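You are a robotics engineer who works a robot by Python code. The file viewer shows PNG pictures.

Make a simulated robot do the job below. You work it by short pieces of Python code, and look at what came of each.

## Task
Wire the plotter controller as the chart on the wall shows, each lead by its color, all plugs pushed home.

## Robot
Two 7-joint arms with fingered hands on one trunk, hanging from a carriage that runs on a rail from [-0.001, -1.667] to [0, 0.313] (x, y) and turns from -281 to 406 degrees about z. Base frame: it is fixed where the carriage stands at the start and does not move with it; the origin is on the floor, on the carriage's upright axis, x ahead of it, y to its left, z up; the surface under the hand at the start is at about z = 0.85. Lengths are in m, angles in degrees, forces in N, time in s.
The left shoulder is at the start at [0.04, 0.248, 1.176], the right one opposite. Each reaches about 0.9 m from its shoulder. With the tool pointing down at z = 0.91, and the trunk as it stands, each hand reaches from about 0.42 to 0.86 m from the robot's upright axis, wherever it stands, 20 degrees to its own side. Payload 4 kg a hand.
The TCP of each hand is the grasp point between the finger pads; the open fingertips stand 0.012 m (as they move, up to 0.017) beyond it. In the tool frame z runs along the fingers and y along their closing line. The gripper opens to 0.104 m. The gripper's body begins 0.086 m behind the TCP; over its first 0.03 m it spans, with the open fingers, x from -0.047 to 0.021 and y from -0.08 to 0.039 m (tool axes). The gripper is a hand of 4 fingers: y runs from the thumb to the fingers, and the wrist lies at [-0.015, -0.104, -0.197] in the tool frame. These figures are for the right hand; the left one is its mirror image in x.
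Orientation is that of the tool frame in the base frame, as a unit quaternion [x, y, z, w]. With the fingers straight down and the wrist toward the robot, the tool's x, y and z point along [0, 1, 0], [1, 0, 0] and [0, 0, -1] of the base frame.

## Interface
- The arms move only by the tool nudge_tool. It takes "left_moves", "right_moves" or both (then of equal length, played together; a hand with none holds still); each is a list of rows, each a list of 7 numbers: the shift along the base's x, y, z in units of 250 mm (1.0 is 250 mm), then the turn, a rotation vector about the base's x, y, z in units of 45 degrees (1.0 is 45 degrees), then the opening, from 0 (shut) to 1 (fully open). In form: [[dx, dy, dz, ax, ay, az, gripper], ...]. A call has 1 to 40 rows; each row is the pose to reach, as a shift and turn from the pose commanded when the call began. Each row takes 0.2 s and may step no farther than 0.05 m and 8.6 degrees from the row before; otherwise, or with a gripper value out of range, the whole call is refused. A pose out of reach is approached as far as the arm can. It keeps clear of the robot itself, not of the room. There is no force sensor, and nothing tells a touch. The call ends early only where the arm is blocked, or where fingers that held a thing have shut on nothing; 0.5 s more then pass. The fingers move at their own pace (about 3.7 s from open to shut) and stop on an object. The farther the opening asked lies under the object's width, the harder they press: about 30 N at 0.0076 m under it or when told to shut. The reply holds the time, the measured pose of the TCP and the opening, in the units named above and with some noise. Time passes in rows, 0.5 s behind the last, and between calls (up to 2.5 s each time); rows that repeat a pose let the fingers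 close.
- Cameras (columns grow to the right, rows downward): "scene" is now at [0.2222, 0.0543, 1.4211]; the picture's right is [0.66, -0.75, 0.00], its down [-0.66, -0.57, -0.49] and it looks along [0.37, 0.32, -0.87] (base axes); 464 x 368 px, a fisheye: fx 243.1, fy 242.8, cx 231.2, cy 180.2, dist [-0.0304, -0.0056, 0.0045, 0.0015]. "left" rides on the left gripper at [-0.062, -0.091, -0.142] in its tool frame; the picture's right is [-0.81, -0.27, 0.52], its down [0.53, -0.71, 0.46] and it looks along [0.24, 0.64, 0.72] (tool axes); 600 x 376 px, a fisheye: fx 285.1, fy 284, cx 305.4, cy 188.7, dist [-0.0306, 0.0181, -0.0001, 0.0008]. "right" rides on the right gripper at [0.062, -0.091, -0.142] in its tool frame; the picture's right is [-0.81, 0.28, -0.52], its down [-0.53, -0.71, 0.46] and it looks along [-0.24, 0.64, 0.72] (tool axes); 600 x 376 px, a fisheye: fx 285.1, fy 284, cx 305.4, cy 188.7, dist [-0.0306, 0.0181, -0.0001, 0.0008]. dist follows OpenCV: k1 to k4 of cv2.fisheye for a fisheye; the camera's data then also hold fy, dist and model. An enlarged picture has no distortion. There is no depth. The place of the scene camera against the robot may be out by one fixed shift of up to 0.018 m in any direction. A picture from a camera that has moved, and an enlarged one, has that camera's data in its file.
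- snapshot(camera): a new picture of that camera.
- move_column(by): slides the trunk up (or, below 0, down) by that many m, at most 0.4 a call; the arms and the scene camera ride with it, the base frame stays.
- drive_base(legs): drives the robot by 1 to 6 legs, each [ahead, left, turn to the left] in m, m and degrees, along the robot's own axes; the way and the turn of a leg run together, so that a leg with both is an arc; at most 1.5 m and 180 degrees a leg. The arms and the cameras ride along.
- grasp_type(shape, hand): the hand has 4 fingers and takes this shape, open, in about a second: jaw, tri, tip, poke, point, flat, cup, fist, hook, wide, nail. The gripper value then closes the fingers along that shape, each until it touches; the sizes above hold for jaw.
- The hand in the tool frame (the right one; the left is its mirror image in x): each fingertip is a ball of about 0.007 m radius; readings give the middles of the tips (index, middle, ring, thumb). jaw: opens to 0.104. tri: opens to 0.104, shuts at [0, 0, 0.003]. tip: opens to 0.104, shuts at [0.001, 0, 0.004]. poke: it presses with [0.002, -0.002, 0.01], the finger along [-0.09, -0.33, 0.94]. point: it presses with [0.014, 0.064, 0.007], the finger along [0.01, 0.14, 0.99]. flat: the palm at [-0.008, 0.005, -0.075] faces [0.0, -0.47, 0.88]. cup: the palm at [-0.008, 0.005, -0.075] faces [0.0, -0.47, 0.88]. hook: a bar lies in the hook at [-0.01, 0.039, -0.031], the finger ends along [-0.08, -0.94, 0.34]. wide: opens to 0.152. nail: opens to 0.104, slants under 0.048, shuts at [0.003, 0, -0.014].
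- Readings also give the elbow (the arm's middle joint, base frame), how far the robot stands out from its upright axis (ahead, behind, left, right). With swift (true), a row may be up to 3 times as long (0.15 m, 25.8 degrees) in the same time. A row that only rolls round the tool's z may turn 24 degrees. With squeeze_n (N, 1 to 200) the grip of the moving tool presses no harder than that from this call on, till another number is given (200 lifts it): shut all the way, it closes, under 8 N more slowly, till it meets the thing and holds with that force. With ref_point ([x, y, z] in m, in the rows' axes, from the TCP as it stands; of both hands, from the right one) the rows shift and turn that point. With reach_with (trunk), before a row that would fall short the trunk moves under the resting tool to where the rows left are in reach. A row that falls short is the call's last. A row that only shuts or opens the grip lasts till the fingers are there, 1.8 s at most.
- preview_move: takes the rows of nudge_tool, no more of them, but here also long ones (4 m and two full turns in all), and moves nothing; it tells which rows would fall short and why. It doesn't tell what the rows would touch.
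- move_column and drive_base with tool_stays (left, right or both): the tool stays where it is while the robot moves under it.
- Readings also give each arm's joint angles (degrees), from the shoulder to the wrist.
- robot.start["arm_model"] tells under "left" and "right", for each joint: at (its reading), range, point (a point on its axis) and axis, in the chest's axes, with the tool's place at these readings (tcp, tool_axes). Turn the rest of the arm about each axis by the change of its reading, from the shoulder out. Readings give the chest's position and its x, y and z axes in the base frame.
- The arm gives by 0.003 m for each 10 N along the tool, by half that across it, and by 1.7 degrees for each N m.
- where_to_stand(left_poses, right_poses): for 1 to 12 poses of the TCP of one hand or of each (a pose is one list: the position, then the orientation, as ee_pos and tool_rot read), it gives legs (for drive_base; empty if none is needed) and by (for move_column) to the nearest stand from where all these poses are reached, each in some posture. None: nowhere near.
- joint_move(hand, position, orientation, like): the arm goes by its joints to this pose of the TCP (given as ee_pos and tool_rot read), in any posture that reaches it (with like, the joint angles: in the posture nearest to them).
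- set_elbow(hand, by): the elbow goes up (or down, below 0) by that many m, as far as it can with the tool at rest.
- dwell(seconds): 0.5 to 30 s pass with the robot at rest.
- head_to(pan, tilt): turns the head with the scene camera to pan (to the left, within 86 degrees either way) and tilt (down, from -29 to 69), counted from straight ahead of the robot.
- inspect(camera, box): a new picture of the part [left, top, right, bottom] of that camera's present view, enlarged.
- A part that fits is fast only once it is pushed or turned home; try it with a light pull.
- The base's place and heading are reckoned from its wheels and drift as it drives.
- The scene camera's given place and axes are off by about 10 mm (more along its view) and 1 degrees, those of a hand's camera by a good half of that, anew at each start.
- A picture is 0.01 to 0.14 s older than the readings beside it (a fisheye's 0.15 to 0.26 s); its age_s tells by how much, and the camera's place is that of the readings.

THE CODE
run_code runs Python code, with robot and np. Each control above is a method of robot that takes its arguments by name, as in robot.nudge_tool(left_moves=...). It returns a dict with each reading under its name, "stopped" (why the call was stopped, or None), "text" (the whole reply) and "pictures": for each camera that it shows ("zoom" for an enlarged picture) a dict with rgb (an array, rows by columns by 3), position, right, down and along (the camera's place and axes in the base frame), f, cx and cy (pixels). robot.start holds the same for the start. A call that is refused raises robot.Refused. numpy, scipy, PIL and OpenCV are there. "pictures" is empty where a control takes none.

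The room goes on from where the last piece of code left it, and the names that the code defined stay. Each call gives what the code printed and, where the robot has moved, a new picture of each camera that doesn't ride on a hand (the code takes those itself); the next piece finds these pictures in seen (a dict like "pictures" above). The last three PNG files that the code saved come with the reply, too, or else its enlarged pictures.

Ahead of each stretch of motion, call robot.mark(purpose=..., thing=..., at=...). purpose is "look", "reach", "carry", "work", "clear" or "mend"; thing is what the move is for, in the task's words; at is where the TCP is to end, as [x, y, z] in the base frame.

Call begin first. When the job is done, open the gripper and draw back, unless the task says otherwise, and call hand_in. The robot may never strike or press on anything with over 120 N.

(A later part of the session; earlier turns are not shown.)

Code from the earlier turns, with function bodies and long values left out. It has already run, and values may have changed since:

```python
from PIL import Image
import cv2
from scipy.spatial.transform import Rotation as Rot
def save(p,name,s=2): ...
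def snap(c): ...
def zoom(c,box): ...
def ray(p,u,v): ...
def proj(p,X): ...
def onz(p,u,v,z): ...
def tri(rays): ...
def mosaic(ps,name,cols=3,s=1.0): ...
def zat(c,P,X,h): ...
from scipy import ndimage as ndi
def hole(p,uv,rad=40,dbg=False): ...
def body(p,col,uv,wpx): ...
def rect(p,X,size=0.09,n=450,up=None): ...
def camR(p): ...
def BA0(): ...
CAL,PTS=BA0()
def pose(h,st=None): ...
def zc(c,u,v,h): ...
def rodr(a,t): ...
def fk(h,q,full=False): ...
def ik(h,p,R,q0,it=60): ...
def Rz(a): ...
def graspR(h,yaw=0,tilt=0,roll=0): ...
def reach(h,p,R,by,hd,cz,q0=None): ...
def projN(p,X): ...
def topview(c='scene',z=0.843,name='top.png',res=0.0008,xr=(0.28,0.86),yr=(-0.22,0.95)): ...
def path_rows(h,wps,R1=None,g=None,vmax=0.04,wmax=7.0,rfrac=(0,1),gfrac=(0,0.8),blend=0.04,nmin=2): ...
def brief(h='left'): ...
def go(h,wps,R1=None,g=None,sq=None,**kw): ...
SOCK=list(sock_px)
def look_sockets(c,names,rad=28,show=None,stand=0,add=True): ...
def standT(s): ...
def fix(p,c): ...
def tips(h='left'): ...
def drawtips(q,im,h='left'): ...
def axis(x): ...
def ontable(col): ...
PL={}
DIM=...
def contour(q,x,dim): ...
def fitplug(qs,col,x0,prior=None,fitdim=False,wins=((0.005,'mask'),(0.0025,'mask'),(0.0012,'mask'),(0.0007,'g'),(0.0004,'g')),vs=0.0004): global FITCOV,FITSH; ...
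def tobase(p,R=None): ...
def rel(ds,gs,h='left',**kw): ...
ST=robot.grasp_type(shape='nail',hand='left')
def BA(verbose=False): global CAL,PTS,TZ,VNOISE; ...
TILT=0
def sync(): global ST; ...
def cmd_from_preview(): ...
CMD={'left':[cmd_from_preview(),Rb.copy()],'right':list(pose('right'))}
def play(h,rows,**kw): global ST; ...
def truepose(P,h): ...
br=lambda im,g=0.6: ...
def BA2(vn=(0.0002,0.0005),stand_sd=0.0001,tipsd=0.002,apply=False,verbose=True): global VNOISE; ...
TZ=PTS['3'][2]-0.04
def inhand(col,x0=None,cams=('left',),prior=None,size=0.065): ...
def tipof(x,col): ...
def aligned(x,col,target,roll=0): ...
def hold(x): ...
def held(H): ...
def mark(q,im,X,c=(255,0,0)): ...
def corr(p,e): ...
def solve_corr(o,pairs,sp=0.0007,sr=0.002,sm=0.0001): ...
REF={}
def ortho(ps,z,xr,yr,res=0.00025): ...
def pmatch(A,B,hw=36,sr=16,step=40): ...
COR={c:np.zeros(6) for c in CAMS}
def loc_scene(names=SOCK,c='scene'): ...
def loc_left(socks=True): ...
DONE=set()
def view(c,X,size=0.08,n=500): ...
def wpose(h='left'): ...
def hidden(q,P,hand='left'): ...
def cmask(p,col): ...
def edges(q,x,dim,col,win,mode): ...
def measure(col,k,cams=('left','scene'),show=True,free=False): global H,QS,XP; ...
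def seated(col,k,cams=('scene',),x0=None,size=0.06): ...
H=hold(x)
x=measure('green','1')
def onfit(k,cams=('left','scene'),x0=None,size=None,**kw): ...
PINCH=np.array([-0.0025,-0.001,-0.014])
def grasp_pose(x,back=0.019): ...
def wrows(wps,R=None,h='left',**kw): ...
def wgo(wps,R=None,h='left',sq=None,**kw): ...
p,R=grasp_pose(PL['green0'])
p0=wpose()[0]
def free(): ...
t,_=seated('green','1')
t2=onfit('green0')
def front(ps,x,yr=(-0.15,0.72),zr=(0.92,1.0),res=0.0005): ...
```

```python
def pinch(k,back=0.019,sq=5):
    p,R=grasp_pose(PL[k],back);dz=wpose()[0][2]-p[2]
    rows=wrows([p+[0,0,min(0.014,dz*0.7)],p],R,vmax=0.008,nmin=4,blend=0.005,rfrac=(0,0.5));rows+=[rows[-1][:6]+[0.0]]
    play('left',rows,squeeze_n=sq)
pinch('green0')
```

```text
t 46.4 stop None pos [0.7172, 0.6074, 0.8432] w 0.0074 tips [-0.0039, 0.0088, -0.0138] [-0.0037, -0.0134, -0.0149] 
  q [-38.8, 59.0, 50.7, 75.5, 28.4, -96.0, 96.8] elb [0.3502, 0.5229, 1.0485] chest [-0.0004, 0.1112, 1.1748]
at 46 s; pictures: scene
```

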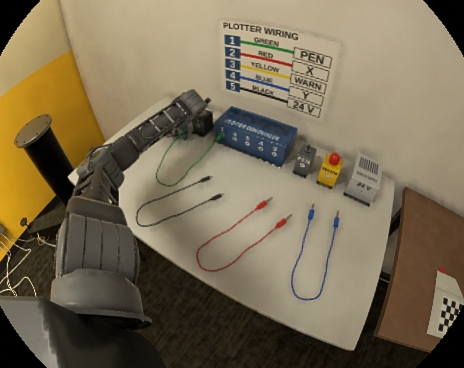

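```python
def gripped(k):
    global H,XP
    col=k[:-1];sync();x,qs,t=inhand(col,PL[k]);H=hold(x);XP=x;print('in hand',H)
    mosaic([br(t[0]),br(view('scene',x[:3]-0.01*axis(x),0.08,640)['rgb'])],'m.png');return x
def carry_rows(col,k,roll,via=None,gap=0.012,zc_=0.945,vmax=0.035):
    p,R=aligned(XP,col,PTS[k]-[gap,0,0],roll);p0=wpose()[0]
    wps=[[p0[0],p0[1],zc_-0.02]]+(via or [])+[[p[0]-0.03,p[1]+0.04*np.sign(p0[1]-p[1]),zc_],p-[0.02,0,0],p]
    return wrows(wps,R,vmax=vmax,blend=0.04,rfrac=(0.1,0.8)),p
def sim(rows,step=3):
    q=ST['left_joint angles'];p0,R0_=pose('left');ch=ST['chest position'];B=np.array(ST['chest axes']).T
    for i,r in enumerate(rows):
        if i%step and i<len(rows)-1: continue
        q,e,m=ik('left',B.T@(p0+np.array(r[:3])*.25-ch),B.T@Rot.from_rotvec(np.array(r[3:6])*45,degrees=True).as_matrix()@R0_,q);print(i,q.round(0),round(e,4),B@fk('left',q,True)[2][3]+ch)
x=gripped('green0')
rows,p=carry_rows('green','PEN',-22,via=[[0.69,0.52,0.95]]);print(len(rows),p);print(robot.preview_move(left_moves=rows)['text']);sim(rows)
```

```text
green front [0.7404 0.6056 0.8586] yaw,pitch [1.2 0.6] sd [0.4 0.5 0.5] [0.5 0.8] edges [61] shift mm [[-0.02, -0.05]] 
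green front [0.7407 0.6048 0.8599] yaw,pitch [0.1 2.4] sd [0.4 0.5 0.5] [0.6 0.9] edges [62] shift mm [[-0.02, 0.01]] 
in hand (array([-0.022 , -0.0035, -0.0157]), array([-0.999 , -0.0257, -0.0374]))
m.png tile 640 640
23 [0.7281 0.1394 0.8765]
every row is in reach
left fingertips at the last pose, as now bent (base frame): [[0.73, 0.152, 0.886], [0.72, 0.154, 0.927], [0.703, 0.154, 0.936], [0.729, 0.132, 0.895]]
0 [  -8.   45.   56.   75.   -5. -100.   75.] 0.0 [0.3667 0.4453 0.963 ]
3 [ 52.  29.  83.  78. -73. -76.  37.] 0.0 [0.4836 0.2393 1.0119]
6 [ 71.  18.  84.  91. -89. -72.  31.] 0.0 [0.4955 0.1545 1.0801]
9 [ 78.   6.  84.  98. -95. -76.  34.] 0.0 [0.4721 0.0887 1.1124]
12 [ 84.  -3.  86.  99. -99. -80.  40.] 0.0 [0.4423 0.0422 1.1438]
15 [  88.  -13.   89.   98. -101.  -83.   50.] 0.0 [0.4045 0.0051 1.1628]
18 [ 83. -18.  90.  92. -98. -84.  62.] 0.0 [ 0.3776 -0.012   1.1389]
21 [ 79. -15.  88.  84. -95. -84.  67.] 0.0 [ 0.3879 -0.0012  1.1169]
22 [ 79. -15.  88.  83. -95. -84.  67.] 0.0 [0.3902 0.0007 1.1162]
at 46 s; pictures: scene, m.png
```

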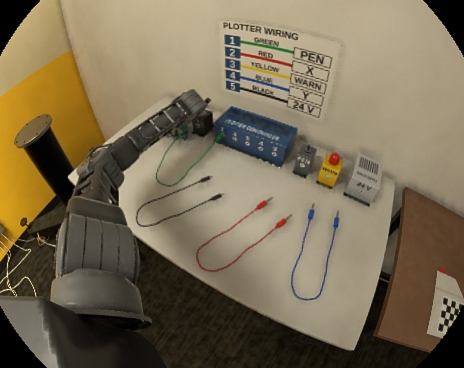

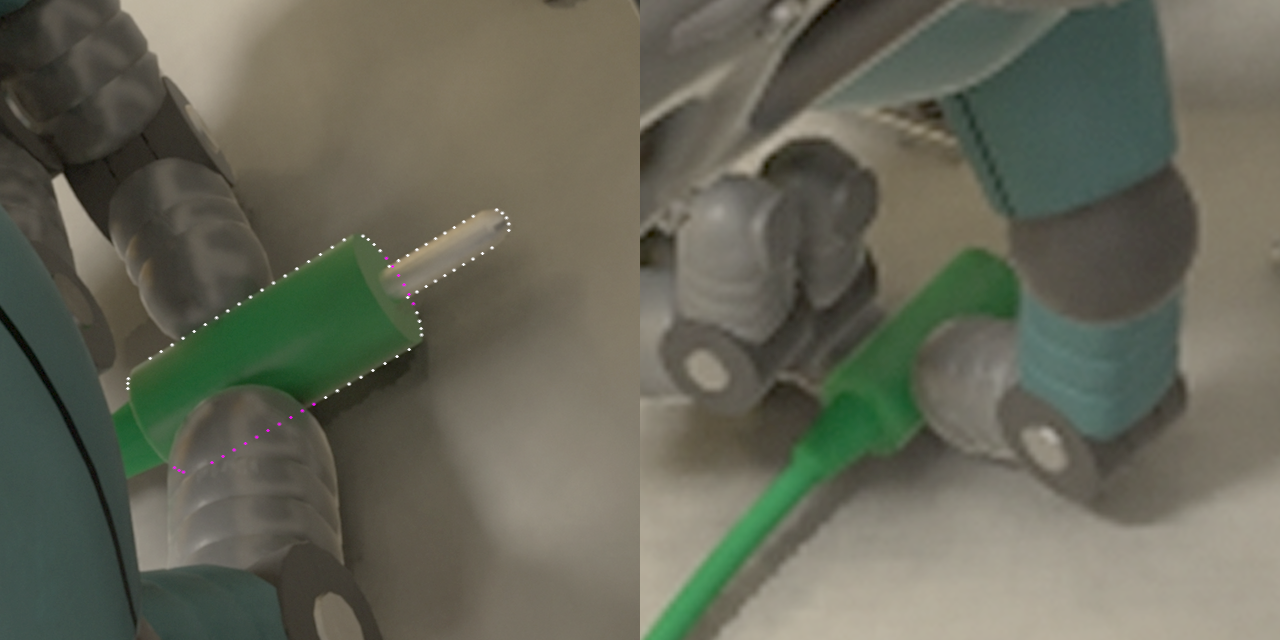

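```python
robot.mark(purpose='carry',thing='green lead, second plug to PEN',at=p.round(3).tolist())
play('left',rows,squeeze_n=8)
```

```text
t 51.4 stop None pos [0.7255, 0.1383, 0.8771] w 0.0057 tips [-0.0037, 0.009, -0.0134] [-0.0037, -0.0134, -0.0149] 
  q [-54.6, 119.4, 26.7, 83.5, 105.6, -76.4, 145.0] elb [0.5039, 0.3465, 1.2469] chest [-0.0005, 0.1111, 1.1747]
at 51 s; pictures: scene
```

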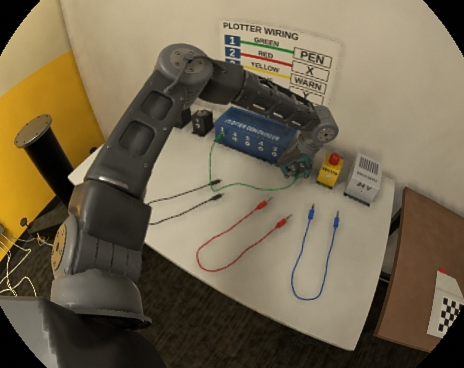

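```python
x=measure('green','PEN');save(snap('left'),'l.png',1.5)
```

```text
loc scene [ 0.0181  0.1992 -0.0075  0.2343 -0.0463  0.0652] {'Y': 0.03, '2': 0.06, '3': 0.03, '4': 0.02, '5': 0.02, 'WARN': 0.03, '24V': 0.02}
loc left: nothing
green front [0.7495 0.1416 0.888 ] yaw,pitch [ 0.1 -2. ] sd [0.1 0.1 0.2] [0.2 0.6] edges [62, 54] shift mm [[-0.25, -0.42], [0.44, 0.23]] 
in hand (array([-0.0218, -0.0034, -0.0128]), array([-0.9999, -0.0117, -0.0123])) change mm [0.189  0.0495 2.9938] 
TIP-SOCKET mm [-13.2537  -0.6592  -3.9147] pred [-12.9251   0.3606  -0.7359] FRONT-SOCKET [-27.0456  -0.6757  -3.441 ]
m.png tile 640 640
at 51 s; pictures: m.png, l.png
```

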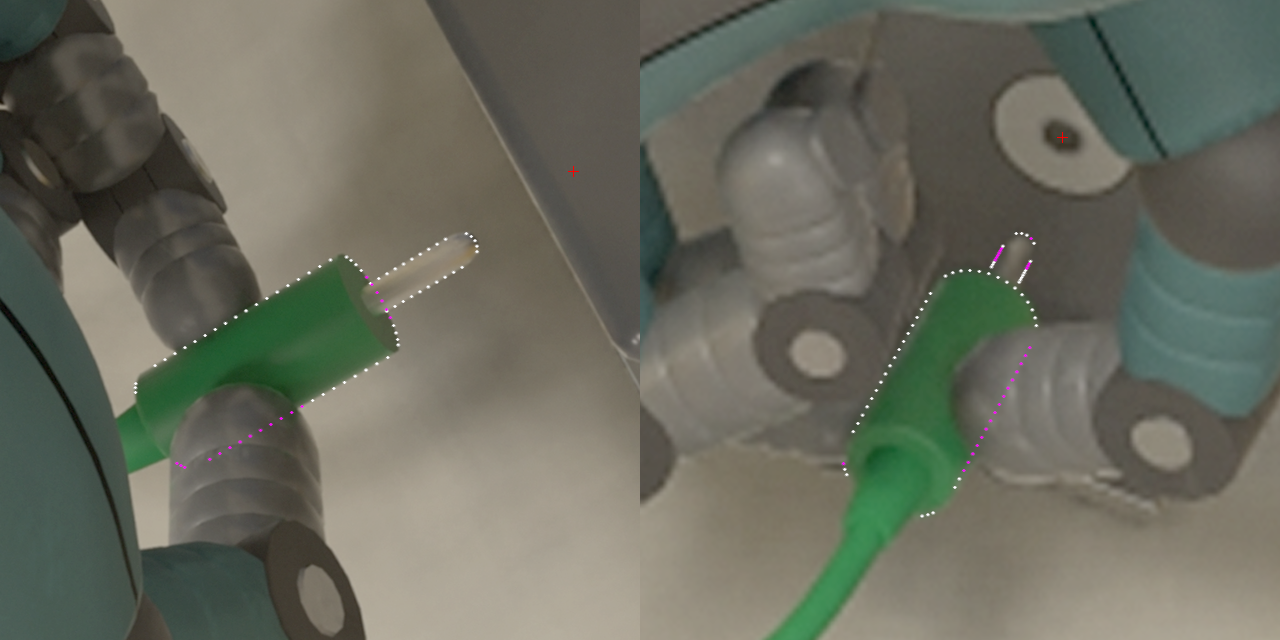

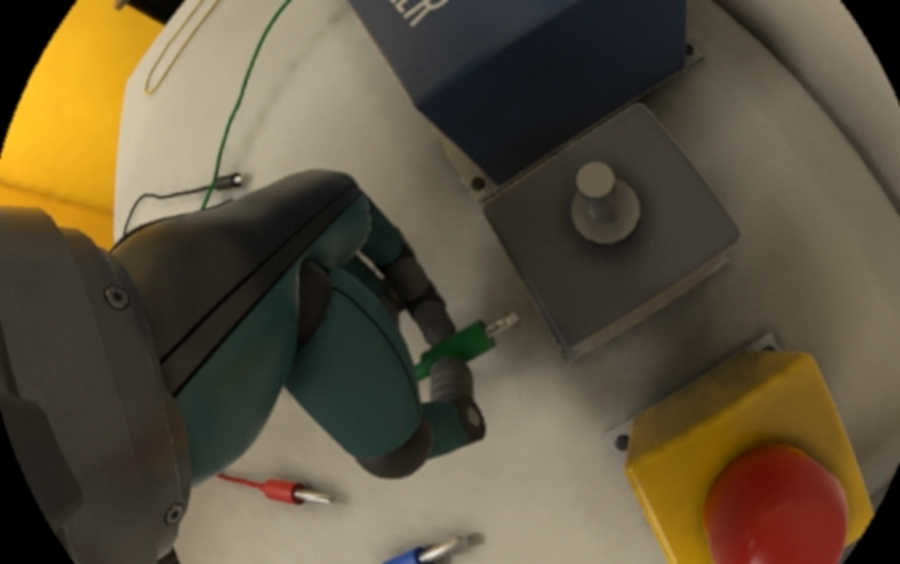

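```python
def fitplug(qs,col,x0,prior=None,fitdim=False,wins=((0.005,'mask'),(0.0025,'mask'),(0.0012,'mask'),(0.0007,'g'),(0.0004,'g')),vs=0.0004):
    global FITCOV,FITSH
    x0=np.array(x0,float);x=x0.copy();dim=np.array(DIM[col]);sh=np.zeros((len(qs),2));vs=np.ones((len(qs),2))*vs
    def sq(q,s): 
        r=dict(q);pxm=q['f']/np.linalg.norm(x[:3]-q['position']);r['cx']+=s[0]*pxm;r['cy']+=s[1]*pxm;return r
    for q in qs: q['m'+col]=cmask(q,col).astype(float)
    for win,mode in wins:
        E=[edges(sq(q,s),x,dim,col,win,mode) for q,s in zip(qs,sh)];fd=fitdim and mode=='g';ne=sum(int(e[2].sum()) for e in E)
        def f(z):
            r=[]
            for q,s,(t,n,ok,K,pxm) in zip(qs,z[9:].reshape(-1,2),E):
                uv=contour(sq(q,s),z[:5],z[5:9])[0];sg=0.00006+0.0002*q['f']/pxm
                r.append((((uv-t)*n).sum(1)/pxm/np.array([1,1,1.3,2.5,2.5])[K])[ok]/(win/3 if mode=='mask' else max(sg,win/6)))
            r+=[(z[9:].reshape(-1,2)/vs).ravel(),(z[5:9]-DIM[col])/(0.001 if fd else 1e-6),(z[:5]-x0)/[0.02,0.02,0.02,0.3,0.3]]
            if prior: r.append(np.array(prior(z[:5])))
            return np.concatenate(r)
        z=np.r_[x,dim,sh.ravel()]
        for it in range(2):
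            r=f(z);J=np.stack([(f(z+1e-6*e)-r)/1e-6 for e in np.eye(len(z))],1);dz=np.zeros(len(z))
            for k in range(12):
                w=np.ones(len(r));w[:ne]=1/(1+((r+J@dz)[:ne]/1.5)**2);Hs=J.T@(J*w[:,None]);dz=-np.linalg.solve(Hs,J.T@(w*r))
            z=z+dz
        x,dim,sh=z[:5],z[5:9],z[9:].reshape(-1,2)
    tiles=[];FITCOV=np.linalg.inv(Hs)[:5,:5];FITSH=sh
    for q,s_,(t,n,ok,K,pxm) in zip(qs,sh,E):
        im=q['rgb'].copy()
        for u,o_ in zip(contour(sq(q,s_),x,dim)[0],ok): cv2.circle(im,(int(u[0]*16),int(u[1]*16)),14,(255,255,255) if o_ else (255,0,255),-1,cv2.LINE_AA,4)
        tiles.append(im)
    sd=np.sqrt(np.diag(FITCOV))
    print(col,'front',x[:3],'yaw,pitch',np.degrees(x[3:]).round(1),'sd',(sd[:3]*1000).round(1),np.degrees(sd[3:]).round(1),'edges',[int(e[2].sum()) for e in E],'shift mm',(sh*1000).round(2).tolist(),dim*1000 if fitdim else '')
    return x,tiles,dim
def view(c,X,size=0.08,n=500,up=None):
    P=fix(snap(c),c);D=np.linalg.norm(X-P['position']);uv=proj(P,X)
    q=rect(corr(fix(zc(c,*uv,max(8,0.55*size/D*P['f'])),c),COR[c]),X,size,n,up);q['cam']=c;return q
_hid0=hidden
def hidden(q,P,hand='left'):
    h=_hid0(q,P,hand);o=q['position'];h|=P[:,0]>0.7782
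    if o[0]>0.775:
        t=(0.936-P[:,2])/(o[2]-P[:,2]);Y=P[:,1]+t*(o[1]-P[:,1]);h|=(P[:,0]+t*(o[0]-P[:,0])>0.776)
    return h
def edge_x(k):
    z=(0.9364 if k in '12345' else 0.9314)-0.0016;X=np.array([0.777,PTS[k][1],z]);q=view('left',X,0.05,600)
    if q['position'][0]<0.779: return None
    xs=np.arange(0.772,0.782,0.00005);out=[]
    for y in PTS[k][1]+np.array([-0.018,-0.013,0.004,0.01,0.016]):
        G=np.stack(list(np.meshgrid(xs,y+np.linspace(-0.002,0.002,9),indexing='ij'))+[np.full((len(xs),9),z)],-1);uv=projN(q,G)
        pr=ndi.map_coordinates(q['rgb'][...,0].astype(float),[uv[...,1],uv[...,0]],order=1).mean(1);g=-ndi.gaussian_filter1d(pr,3,order=1);out.append(xs[g.argmax()])
    print('edge',np.array(out));return np.median(out)
def measure(col,k,show=True,fitdim=False,wins=((0.003,'mask'),(0.0012,'mask'),(0.0007,'g'),(0.0004,'g')),asd=0.04):
    global H,XP,QS
    sync();loc_scene([s for s in SOCK if s not in DONE and s!=k]);loc_left();vs=np.ones((2,2))*0.00012
    if k not in '12345':
        if not COR['left'].any(): COR['left']=np.array([0,-0.0006,0.0007,-0.001,0,0.002])
        e=edge_x(k);vs[0,0]=0.001
        if e is not None: COR['left'][0]+=PTS[k][0]+0.00085-e
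    else: edge_x(k)
    x0=held(H);size=0.056+DIM[col][3];QS=qs=[view(c,x0[:3]+(DIM[col][3]-0.024)/2*axis(x0),size,640,[1,0,0] if c=='left' else None) for c in ('left','scene')]
    x,t,d=fitplug(qs,col,x0,lambda x:np.r_[(x[:3]-x0[:3])/0.003,(x[3:]-x0[3:])/asd],fitdim,wins=wins,vs=vs)
    h=hold(x);print('in hand',h,'change mm',(h[0]-H[0])*1000,'\nTIP-SOCKET mm',(tipof(x,col)-PTS[k])*1000,'pred',(tipof(x0,col)-PTS[k])*1000,'FRONT-SOCKET',(x[:3]-PTS[k])*1000)
    XP=x
    if show: mosaic([mark(q,br(i),PTS[k]) for q,i in zip(qs,t)],'m.png')
    return x
H=hold(x);x=measure('green','PEN',fitdim=True)
```

```text
loc scene [ 0.0232  0.191  -0.0124  0.2379 -0.0466  0.0768] {'Y': 0.03, '2': 0.06, '3': 0.02, '4': 0.02, '5': 0.02, 'WARN': 0.03, '24V': 0.02}
loc left: nothing
edge [0.7783 0.7783 0.7782 0.7782 0.7781]
green front [0.7487 0.1408 0.8886] yaw,pitch [ 0.3 -3.3] sd [0.1 0.1 0.2] [0.2 0.7] edges [61, 58] shift mm [[-0.53, -0.0], [0.0, 0.01]] [ 6.1142 27.2746  1.7701 13.5043]
in hand (array([-0.0219, -0.0034, -0.0128]), array([-1.    , -0.0011,  0.0079])) change mm [-0.1306  0.0273 -0.0062] 
TIP-SOCKET mm [-14.0487  -1.4175  -3.5709] pred [-14.1643  -1.4786  -3.2475] FRONT-SOCKET [-27.8261  -1.4933  -2.7847]
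m.png tile 640 640
at 51 s; pictures: m.png
```

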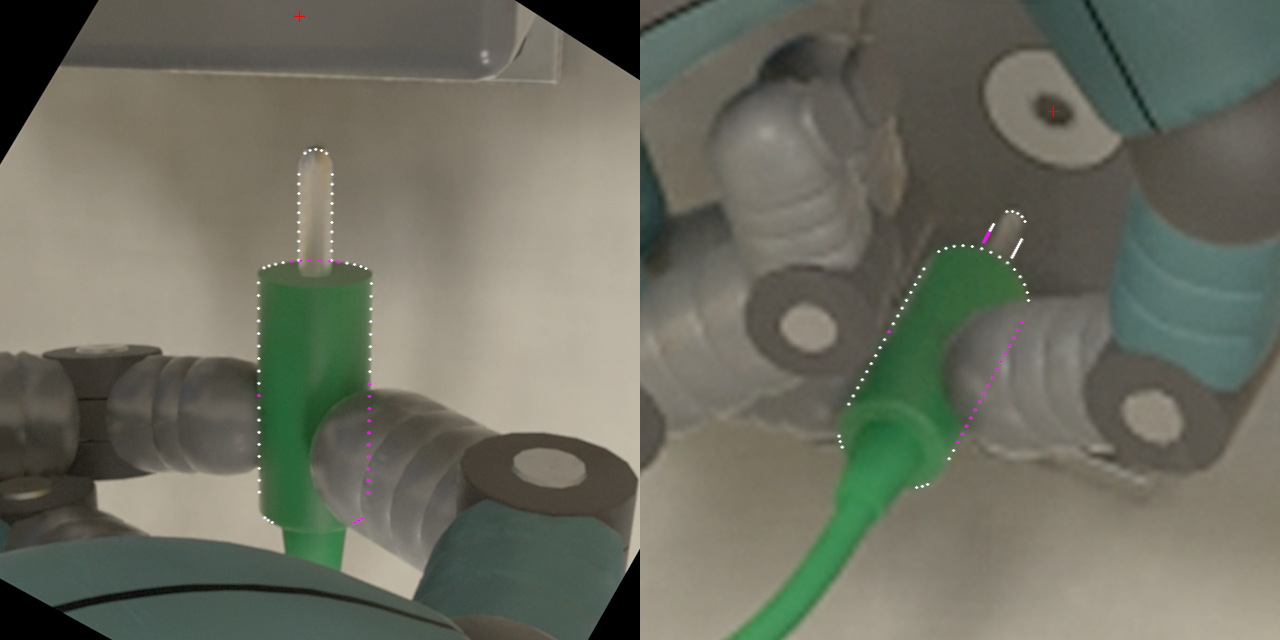

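```python
def to_mouth(col,k,gap=0.002,gain=0.8):
    global H
    H=hold(XP);x=XP.copy();tp=tipof(x,col);x[3:]*=gain;x[:3]=tp-DIM[col][3]*axis(x)
    p,R=aligned(x,col,PTS[k]-[gap,0,0]);d=p-wpose()[0];print('shift',d*1000)
    robot.mark(purpose='work',thing='%s lead, plug into socket %s'%(col,k),at=(p+[DIM[col][3]+gap+0.003,0,0]).round(3).tolist())
    wgo([p-[d[0]*0.5,0,0],p],R,vmax=0.005,nmin=3)
to_mouth('green','PEN')
```

```text
shift [12.5894  1.5762  1.9271]
t 52.6 stop None pos [0.7382, 0.14, 0.8781] w 0.0057 tips [-0.0037, 0.009, -0.0134] [-0.0037, -0.0134, -0.0149] 
  q [-54.0, 119.2, 26.3, 83.3, 103.6, -74.8, 145.5] elb [0.5032, 0.3493, 1.2527] chest [-0.0005, 0.1112, 1.1747]
at 53 s; pictures: scene
```

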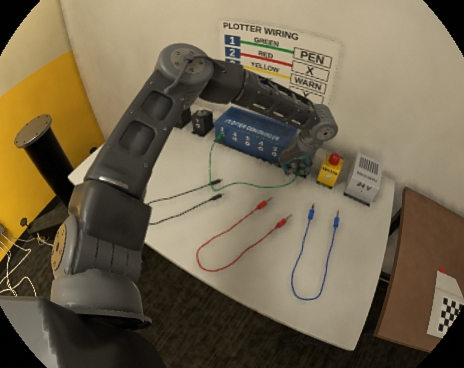

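```python
x=measure('green','PEN')
```

```text
loc scene [-0.0575  0.0895  0.0563  0.033  -0.0014  0.027 ] {'Y': 0.01, '2': 0.05, '3': 0.01, '4': 0.02, '5': 0.03, 'WARN': 0.0, '24V': 0.01}
loc left [-1.0356 -1.195   0.3185  0.2933  1.3376  1.0385] 12 0 res 0.047927139872905096
edge [0.7777 0.7777 0.7777 0.7776 0.7776]
green front [0.7604 0.143  0.8901] yaw,pitch [ 0.8 -1.8] sd [0.1 0.1 0.2] [0.2 0.8] edges [44, 62] shift mm [[-0.38, 0.03], [0.03, -0.04]] 
in hand (array([-0.0218, -0.0028, -0.0122]), array([-0.9997,  0.0164,  0.0199])) change mm [0.1028 0.623  0.5816] 
TIP-SOCKET mm [-2.3433  0.9815 -1.7707] pred [-2.2259  0.4618 -0.7542] FRONT-SOCKET [-16.135    0.7833  -1.3365]
m.png tile 640 640
at 53 s; pictures: m.png
```

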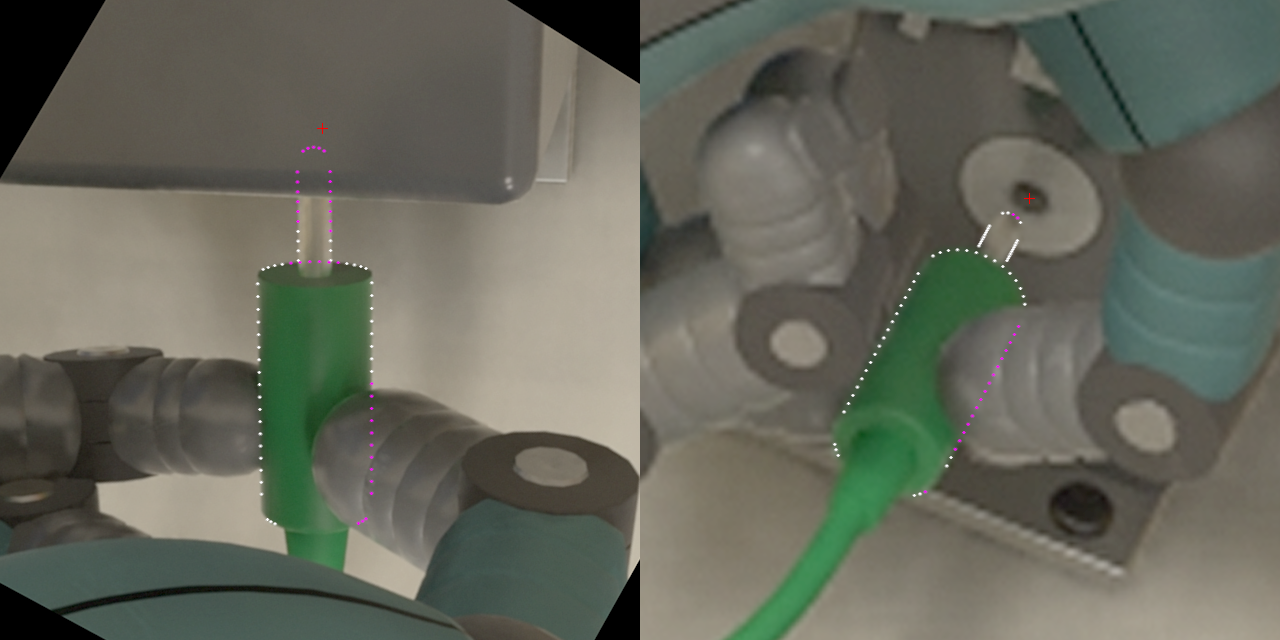

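```python
def feed(dy,dz,xs=(0.0007,0.003,0.006,0.009),**kw):
    global H
    H=hold(XP);rel([[a,dy/1000,dz/1000] for a in xs],0.0,**kw)
feed(-0.9,1.5)
```

```text
t 53.7 stop None pos [0.7446, 0.1392, 0.8792] w 0.0056 tips [-0.0037, 0.009, -0.0134] [-0.0037, -0.0134, -0.0149] 
  q [-55.2, 120.2, 26.9, 81.1, 104.6, -74.9, 144.2] elb [0.5078, 0.3423, 1.2506] chest [-0.0008, 0.1112, 1.1748]
at 54 s; pictures: scene
```

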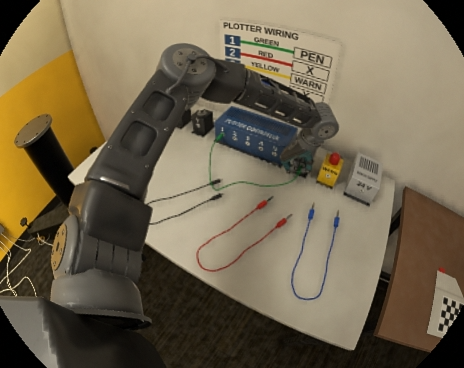

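```python
x=measure('green','PEN')
```

```text
loc scene [-0.0434  0.1206  0.0391 -0.0097  0.0141  0.0327] {'Y': 0.01, '2': 0.03, '3': 0.04, '4': 0.02, '5': 0.02, 'WARN': 0.02, '24V': 0.02}
loc left [-0.1181 -0.6934  0.2721  0.0043  0.2253  0.9207] 16 0 res 0.03183878251237811
edge [0.7778 0.778  0.7778 0.7777 0.7777]
green front [0.7669 0.1419 0.8921] yaw,pitch [ 1.2 -2. ] sd [0.2 0.1 0.3] [0.2 1. ] edges [23, 58] shift mm [[-0.48, 0.02], [0.02, -0.02]] 
in hand (array([-0.0213, -0.0028, -0.0123]), array([-0.9994,  0.0249,  0.0224])) change mm [ 0.568  -0.0382 -0.0844] 
TIP-SOCKET mm [ 4.1849 -0.045   0.2137] pred [ 4.7566 -0.1335  0.1934] FRONT-SOCKET [-9.6035 -0.3371  0.698 ]
m.png tile 640 640
at 54 s; pictures: m.png
```

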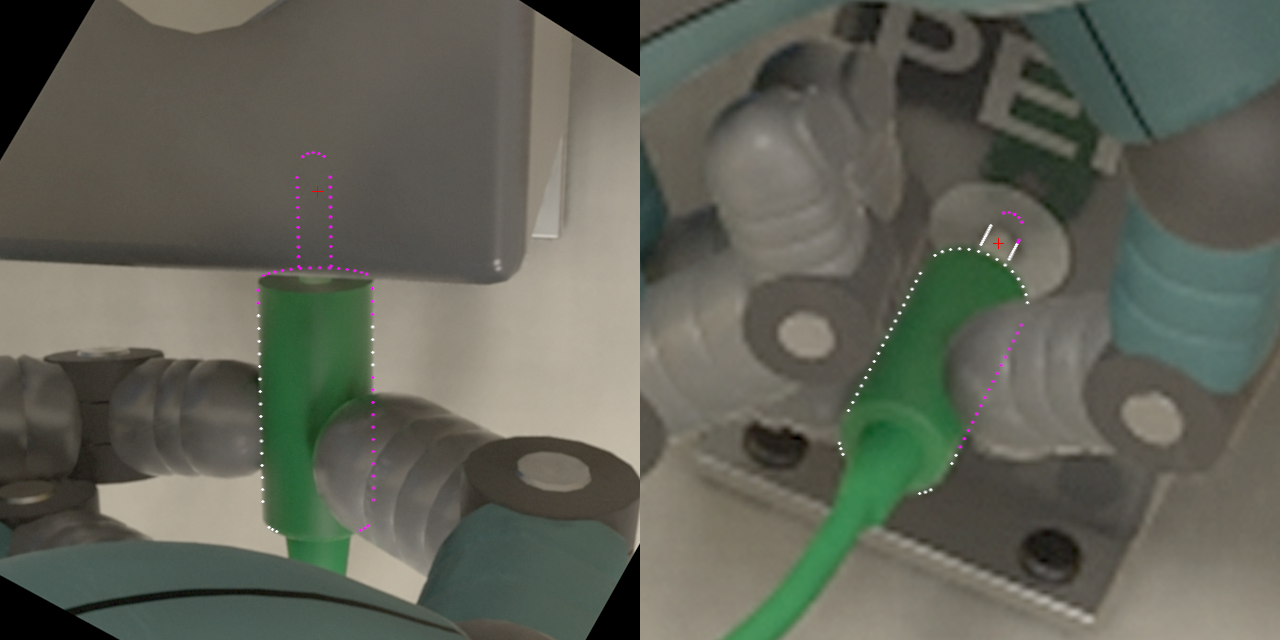

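```python
def press(total,back=0.0065,dy=0,dz=0.0003,sq=20):
    global H
    H=hold(XP);n=int(np.ceil((total-0.001)/0.004));xs=np.r_[0.001,np.linspace(0.001,total,n+1)[1:],total,total-back/2,total-back]
    rel([[a,dy*min(1,a/0.008),dz*min(1,a/0.008)] for a in xs],0.0,squeeze_n=sq)
press(0.018,dz=0)
```

```text
t 55.9 stop None pos [0.7557, 0.139, 0.8782] w 0.005 tips [-0.0045, 0.0089, -0.0135] [-0.0019, -0.0116, -0.0157] 
  q [-56.1, 122.5, 25.2, 77.9, 107.5, -73.4, 142.0] elb [0.5096, 0.3308, 1.2571] chest [-0.0012, 0.1112, 1.175]
at 56 s; pictures: scene
```

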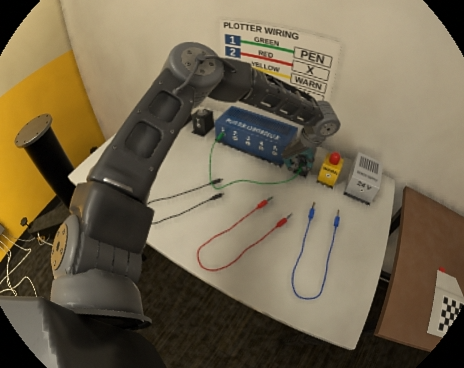

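```python
x=measure('green','PEN');t,_=seated('green','PEN');print(CMD['left'][0],pose('left')[0]);_=topview(z=TZ+0.004)
```

```text
loc scene [-0.3356  0.2334  0.0836  0.226   1.1051  0.1127] {'Y': 0.02, '2': 0.02, '3': 0.03, '4': 0.02, '5': 0.02, 'WARN': 0.01, '24V': 0.03}
loc left [ 0.6336 -0.6055  0.2956  0.7405  0.0077  0.5941] 23 0 res 0.0297238037779475
edge [0.7781 0.7783 0.7782 0.7783 0.7781]
green front [0.7763 0.1423 0.8918] yaw,pitch [-1.3 -0.7] sd [0.2 0.2 0.3] [0.4 1.1] edges [9, 39] shift mm [[-0.26, 0.0], [0.0, 0.0]] 
in hand (array([-0.0193, -0.0033, -0.0134]), array([-0.9995, -0.0258,  0.0192])) change mm [ 2.0017 -0.4726 -1.1517] 
TIP-SOCKET mm [13.5743 -0.2244  0.2175] pred [15.5623  0.4351 -1.3382] FRONT-SOCKET [-0.2212  0.0821  0.395 ]
m.png tile 640 640
green front [0.7768 0.1423 0.8914] yaw,pitch [-1.5 -0.1] sd [0.3 0.1 0.2] [0.3 0.9] edges [49] shift mm [[-0.0, -0.0]] 
SEAT PEN [ 0.2563  0.0074 -0.0027]
[0.7585 0.1387 0.8804] [0.7573 0.1407 0.8779]
at 56 s; pictures: m.png, top.png
```

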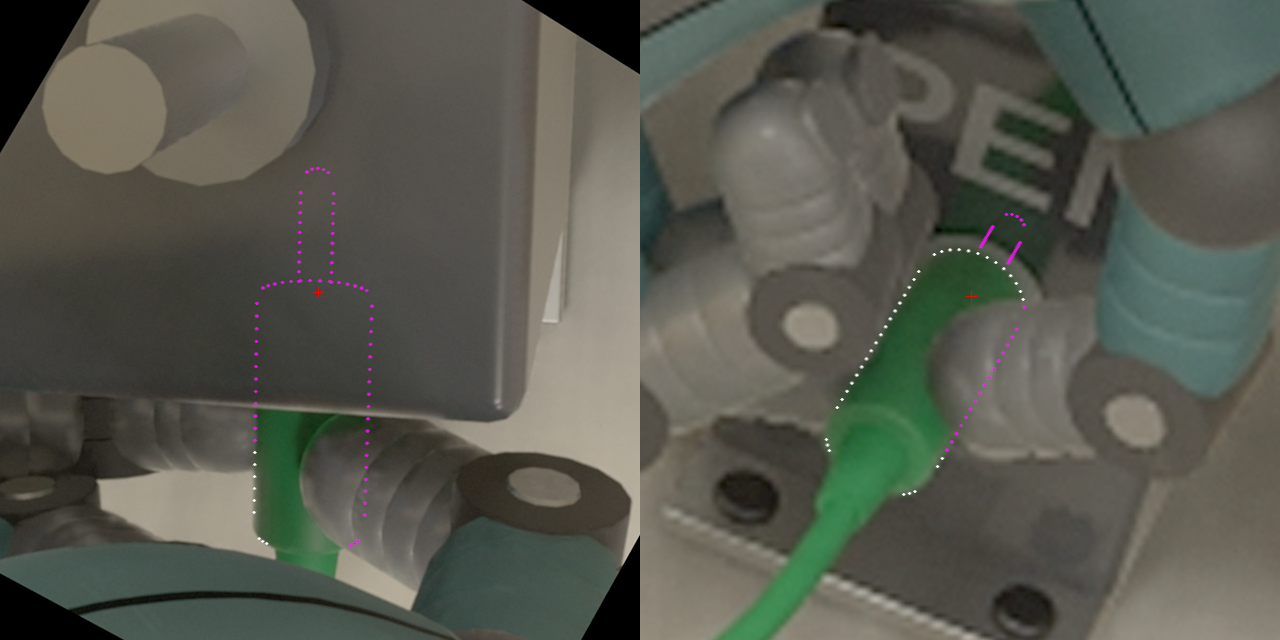

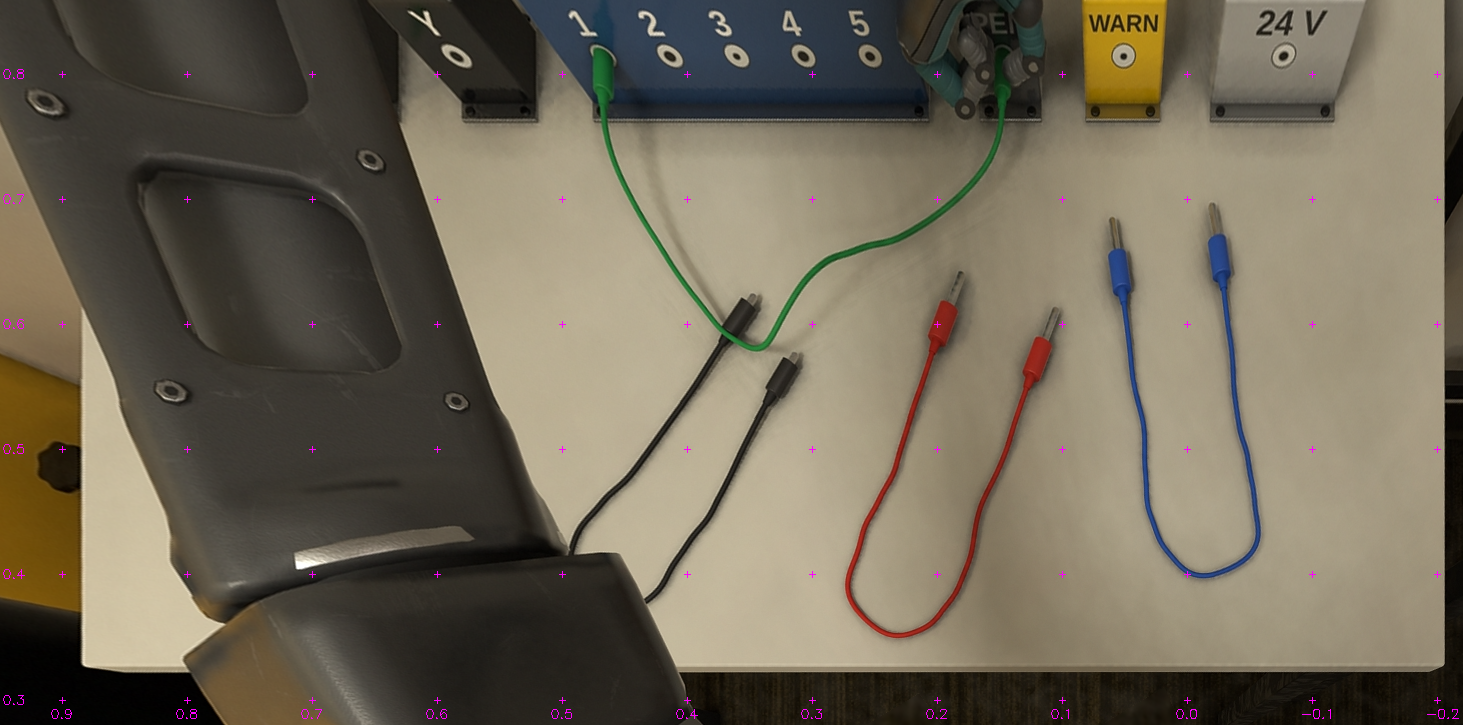

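```python
DONE.add('PEN')
PL['black1'][:2]-=0.002
t=onfit('black1',('scene',),size=0.09);t+=onfit('black0',('scene',),x0=[0.612,0.349,0,np.radians(-35),0],size=0.09);mosaic([br(i) for i in t],'m.png',s=1.4)
def hover_rows(k,via=None,up=0.045,back=0.019,g=0.25,hz=0.022,off=(0,0,0)):
    p,R=grasp_pose(PL[k],back);p=p+off;p0=wpose()[0];d=p0-p;d[2]=0;d/=np.linalg.norm(d)
    return wrows([p0+[-0.008,0,up]]+(via or [])+[p+d*0.025+[0,0,0.07],p+[0,0,hz]],R,g=g,vmax=0.035,blend=0.03,rfrac=(0.12,0.85),gfrac=(0,0.01)),p
rows,p=hover_rows('black1');print(len(rows),p);print(robot.preview_move(left_moves=rows)['text'])
```

```text
black front [0.5675 0.3172 0.8572] yaw,pitch [-31.8   0. ] sd [0.6 0.5 0.5] [0.4 0.5] edges [81] shift mm [[0.01, 0.08]] 
black front [0.6142 0.3506 0.8572] yaw,pitch [-35.3   0.1] sd [0.6 0.5 0.5] [0.5 0.5] edges [81] shift mm [[0.01, 0.1]] 
m.png tile 672 672
16 [0.5497 0.3294 0.8446]
every row is in reach
left fingertips at the last pose, as now bent (base frame): [[0.559, 0.333, 0.881], [0.544, 0.331, 0.927], [0.528, 0.337, 0.933], [0.547, 0.317, 0.884]]
at 56 s; pictures: scene, m.png
```

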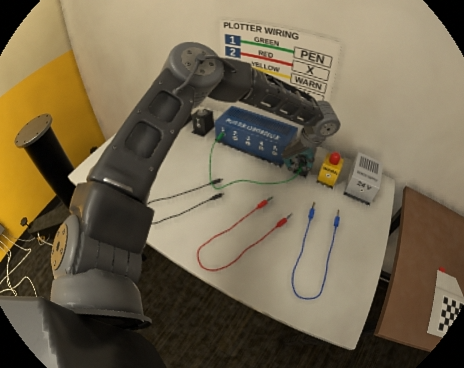

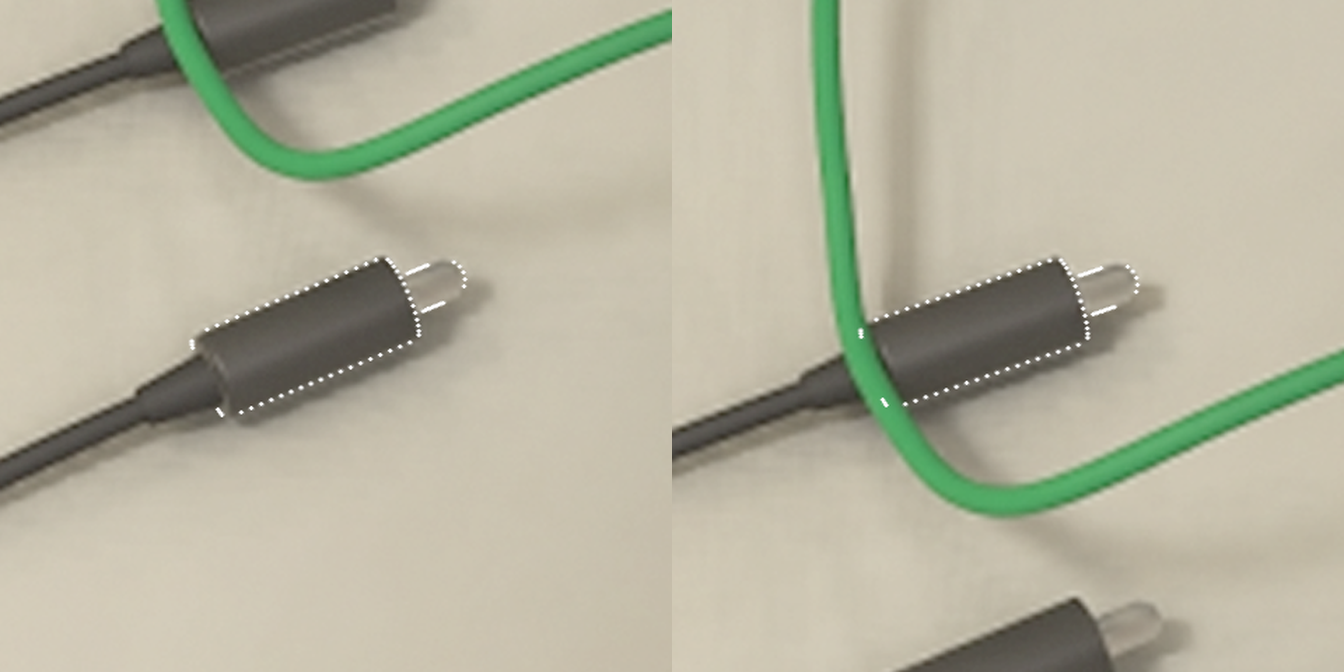

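```python
def release(k,tug=0.003,g=0.22):
    rel([[-tug,0,0],[-tug,0,0]],0.0)
    robot.mark(purpose='clear',thing='plug in socket '+k,at=(pose('left')[0]+[-0.01,0,0.045]).round(3).tolist())
    rel([[0,0,0]],g);sync();DONE.add(k)
release('PEN')
rows,p=hover_rows('black1');robot.mark(purpose='reach',thing='black lead, first plug',at=p.round(3).tolist());play('left',rows)
```

```text
t 56.3 stop None pos [0.7544, 0.1378, 0.8786] w 0.0048 tips [-0.0045, 0.0089, -0.0135] [-0.0025, -0.012, -0.0164] 
  q [-55.7, 122.2, 25.1, 78.5, 107.2, -73.4, 142.3] elb [0.5107, 0.334, 1.2574] chest [-0.0004, 0.1112, 1.175]
t 57.6 stop None pos [0.7551, 0.1402, 0.8805] w 0.024 tips [-0.0022, 0.0199, -0.0131] [-0.0022, -0.0189, -0.0151] 
  q [-55.6, 122.3, 25.1, 78.4, 107.3, -73.6, 142.1] elb [0.5107, 0.334, 1.2574] chest [0.0003, 0.1104, 1.175]
t 61.2 stop None pos [0.5472, 0.3289, 0.8652] w 0.0259 tips [-0.0024, 0.0194, -0.0132] [-0.0023, -0.0211, -0.0157] 
  q [5.8, 123.1, -47.7, 138.3, 59.8, -70.4, 152.2] elb [0.4039, 0.4607, 1.3372] chest [0.0004, 0.1103, 1.1753]
at 61 s; pictures: scene
```

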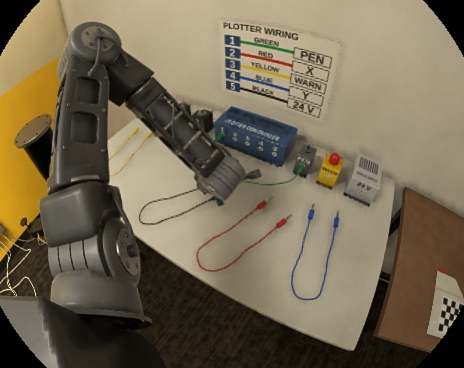

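```python
C0=np.array([0,-0.0006,0.0005,-0.0005,0,0.0015])
def hover_look(k,prev=None,fitdim=False):
    sync();loc_scene(free());COR['left']=C0.copy();t=seated(*prev)[0] if prev else []
    t2=onfit(k,fitdim=fitdim,vs=np.array([[0.0003]*2,[0.0008]*2]));mosaic([br(i) for i in t2]+[cv2.resize(i,(480,480)) for i in t],'m.png');print(wpose()[0],grasp_pose(PL[k])[0])
hover_look('black1',('green','PEN'),True)
```

```text
loc scene [ 0.0673  0.1714 -0.1882  0.3191  0.5594  0.0848] {'2': 0.02, '3': 0.01, '4': 0.02, '5': 0.02, 'WARN': 0.02, '24V': 0.01}
green front [0.7769 0.1423 0.8914] yaw,pitch [-0.4 -0.3] sd [0.3 0.1 0.2] [0.3 0.9] edges [56] shift mm [[-0.03, -0.02]] 
SEAT PEN [0.4197 0.0906 0.0286]
black front [0.5664 0.3168 0.8576] yaw,pitch [-30.8  -0.2] sd [0.3 0.4 0.5] [0.3 0.6] edges [63, 11] shift mm [[-0.08, 0.07], [0.48, -0.66]] [ 6.1461 27.3732  2.695  10.0205]
m.png tile 480 480
[0.5482 0.3297 0.866 ] [0.5484 0.3287 0.8446]
at 61 s; pictures: m.png
```

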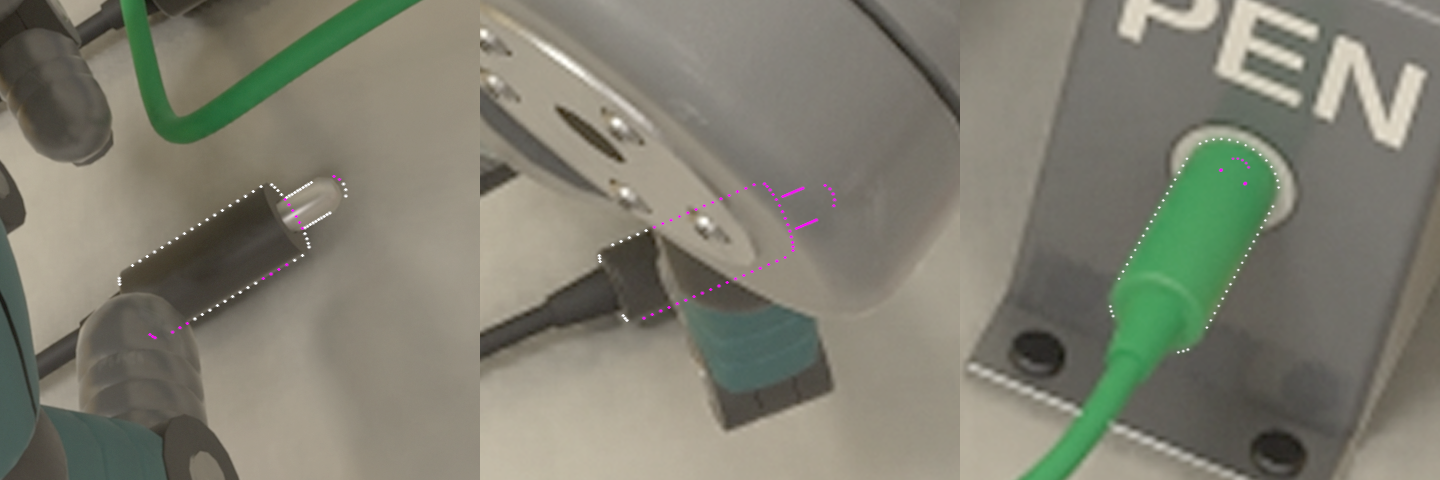

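```python
DIM['black']=[0.00595,0.0274,0.0027,0.0094]
pinch('black1')
```

```text
t 63.7 stop None pos [0.548, 0.3271, 0.8448] w 0.0064 tips [-0.004, 0.0087, -0.0132] [-0.0028, -0.0136, -0.0147] 
  q [3.6, 118.7, -47.4, 136.3, 57.3, -72.1, 154.3] elb [0.4188, 0.4631, 1.3108] chest [0.0004, 0.1105, 1.1753]
at 64 s; pictures: scene
```

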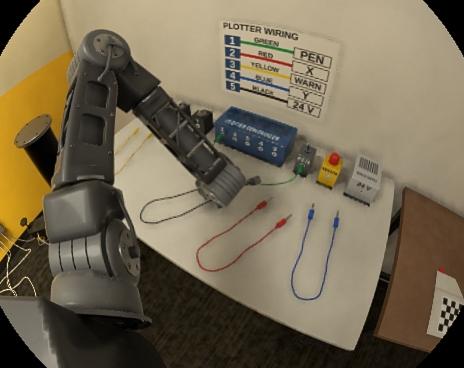

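```python
def gripped(k,fitdim=False):
    global H,XP
    col=k[:-1];sync();p,R=wpose();x0=PL[k].copy()
    f=R.T@(x0[:3]-p);f[1]=-0.003;f[2]=-0.0135;x0[:3]=p+R@f
    q=view('left',x0[:3]+(DIM[col][3]-0.028)/2*axis(x0),0.055+DIM[col][3],640)
    pr=lambda x:[x[4]/0.015,((R.T@(x[:3]-p))[2]+0.0135)/0.0006]
    x,t,d=fitplug([q],col,x0,pr,fitdim,wins=((0.003,'mask'),(0.0015,'mask'),(0.0007,'g'),(0.0004,'g')) if col!='black' else ((0.0025,'g'),(0.0015,'g'),(0.0007,'g'),(0.0004,'g')))
    H=hold(x);XP=x;print('in hand',H)
    mosaic([br(t[0]),br(view('scene',x[:3]-0.01*axis(x),0.08,640)['rgb'])],'m.png');return x
x=gripped('black1',True)
rows,p=carry_rows('black','5',-18,zc_=0.92);print(len(rows),p);print(robot.preview_move(left_moves=rows)['text'])
```

```text
black front [0.5639 0.3144 0.8588] yaw,pitch [-31.3  -0.2] sd [0.4 0.7 0.6] [0.6 0.8] edges [56] shift mm [[-0.01, 0.02]] [ 5.9662 25.1615  2.6773 11.7251]
in hand (array([-0.0195, -0.003 , -0.0134]), array([-1.    , -0.0067,  0.0031]))
m.png tile 640 640
15 [0.7356 0.2408 0.8777]
every row is in reach
left fingertips at the last pose, as now bent (base frame): [[0.739, 0.254, 0.886], [0.726, 0.253, 0.927], [0.71, 0.253, 0.936], [0.738, 0.232, 0.895]]
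at 64 s; pictures: scene, m.png
```

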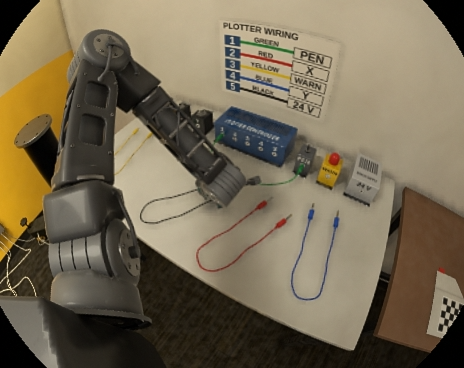

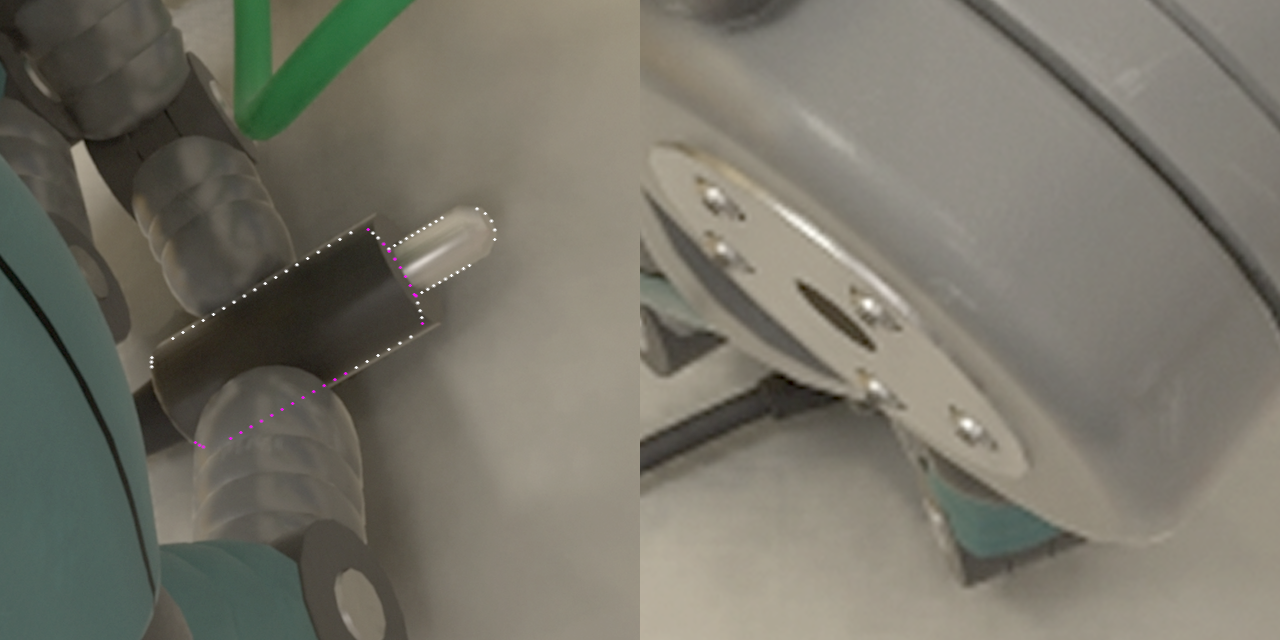

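```python
_cont0=contour
def contour(q,x,dim):
    uv,n,K,P=_cont0(q,x,dim);a=axis(x);F=np.array(x[:3]);w=q['position']-F
    if 0.0022<dim[2]<0.0029 and dim[0]<0.0066 and w@a>0: # black plug: its face is pale, use the near rim
        i=np.nonzero(K==1)[0];e1=w-(w@a)*a;e1/=np.linalg.norm(e1);P=P.copy();P[i]-=2*np.outer((P[i]-F)@e1,e1);uv=projN(q,P)
        m=np.cross(np.cross(a,P[i]-F),w);m*=np.sign(m@a)[:,None]/np.linalg.norm(m,axis=1)[:,None];d=projN(q,P[i]+1e-4*m)-uv[i];n=n.copy();n[i]=d/np.linalg.norm(d,axis=1)[:,None]
    return uv,n,K,P
XP[:3]+=0.00225*axis(XP);H=hold(XP)
def carry_rows(col,k,roll,via=None,gap=0.012,zc_=0.945,vmax=0.035,lift=(0,0)):
    p,R=aligned(XP,col,PTS[k]-[gap,0,0],roll);p0=wpose()[0]
    wps=[[p0[0]+lift[0],p0[1]+lift[1],zc_-0.02]]+(via or [])+[[p[0]-0.04,p[1]+0.025*np.sign(p0[1]-p[1]),zc_],p-[0.018,0,0],p]
    return wrows(wps,R,vmax=vmax,blend=0.04,rfrac=(0.1,0.8)),p
rows,p=carry_rows('black','5',-18,zc_=0.915,lift=(-0.008,0),vmax=0.03)
robot.mark(purpose='carry',thing='black lead, first plug to controller socket 5',at=p.round(3).tolist())
play('left',rows,squeeze_n=8)
```

```text
t 67.1 stop None pos [0.7325, 0.2403, 0.8753] w 0.0049 tips [-0.0044, 0.0086, -0.012] [-0.0021, -0.0143, -0.015] 
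  q [16.5, 74.1, -14.7, 89.2, 61.6, -106.3, 136.0] elb [0.4575, 0.4426, 1.0922] chest [0.0004, 0.1104, 1.175]
at 67 s; pictures: scene
```

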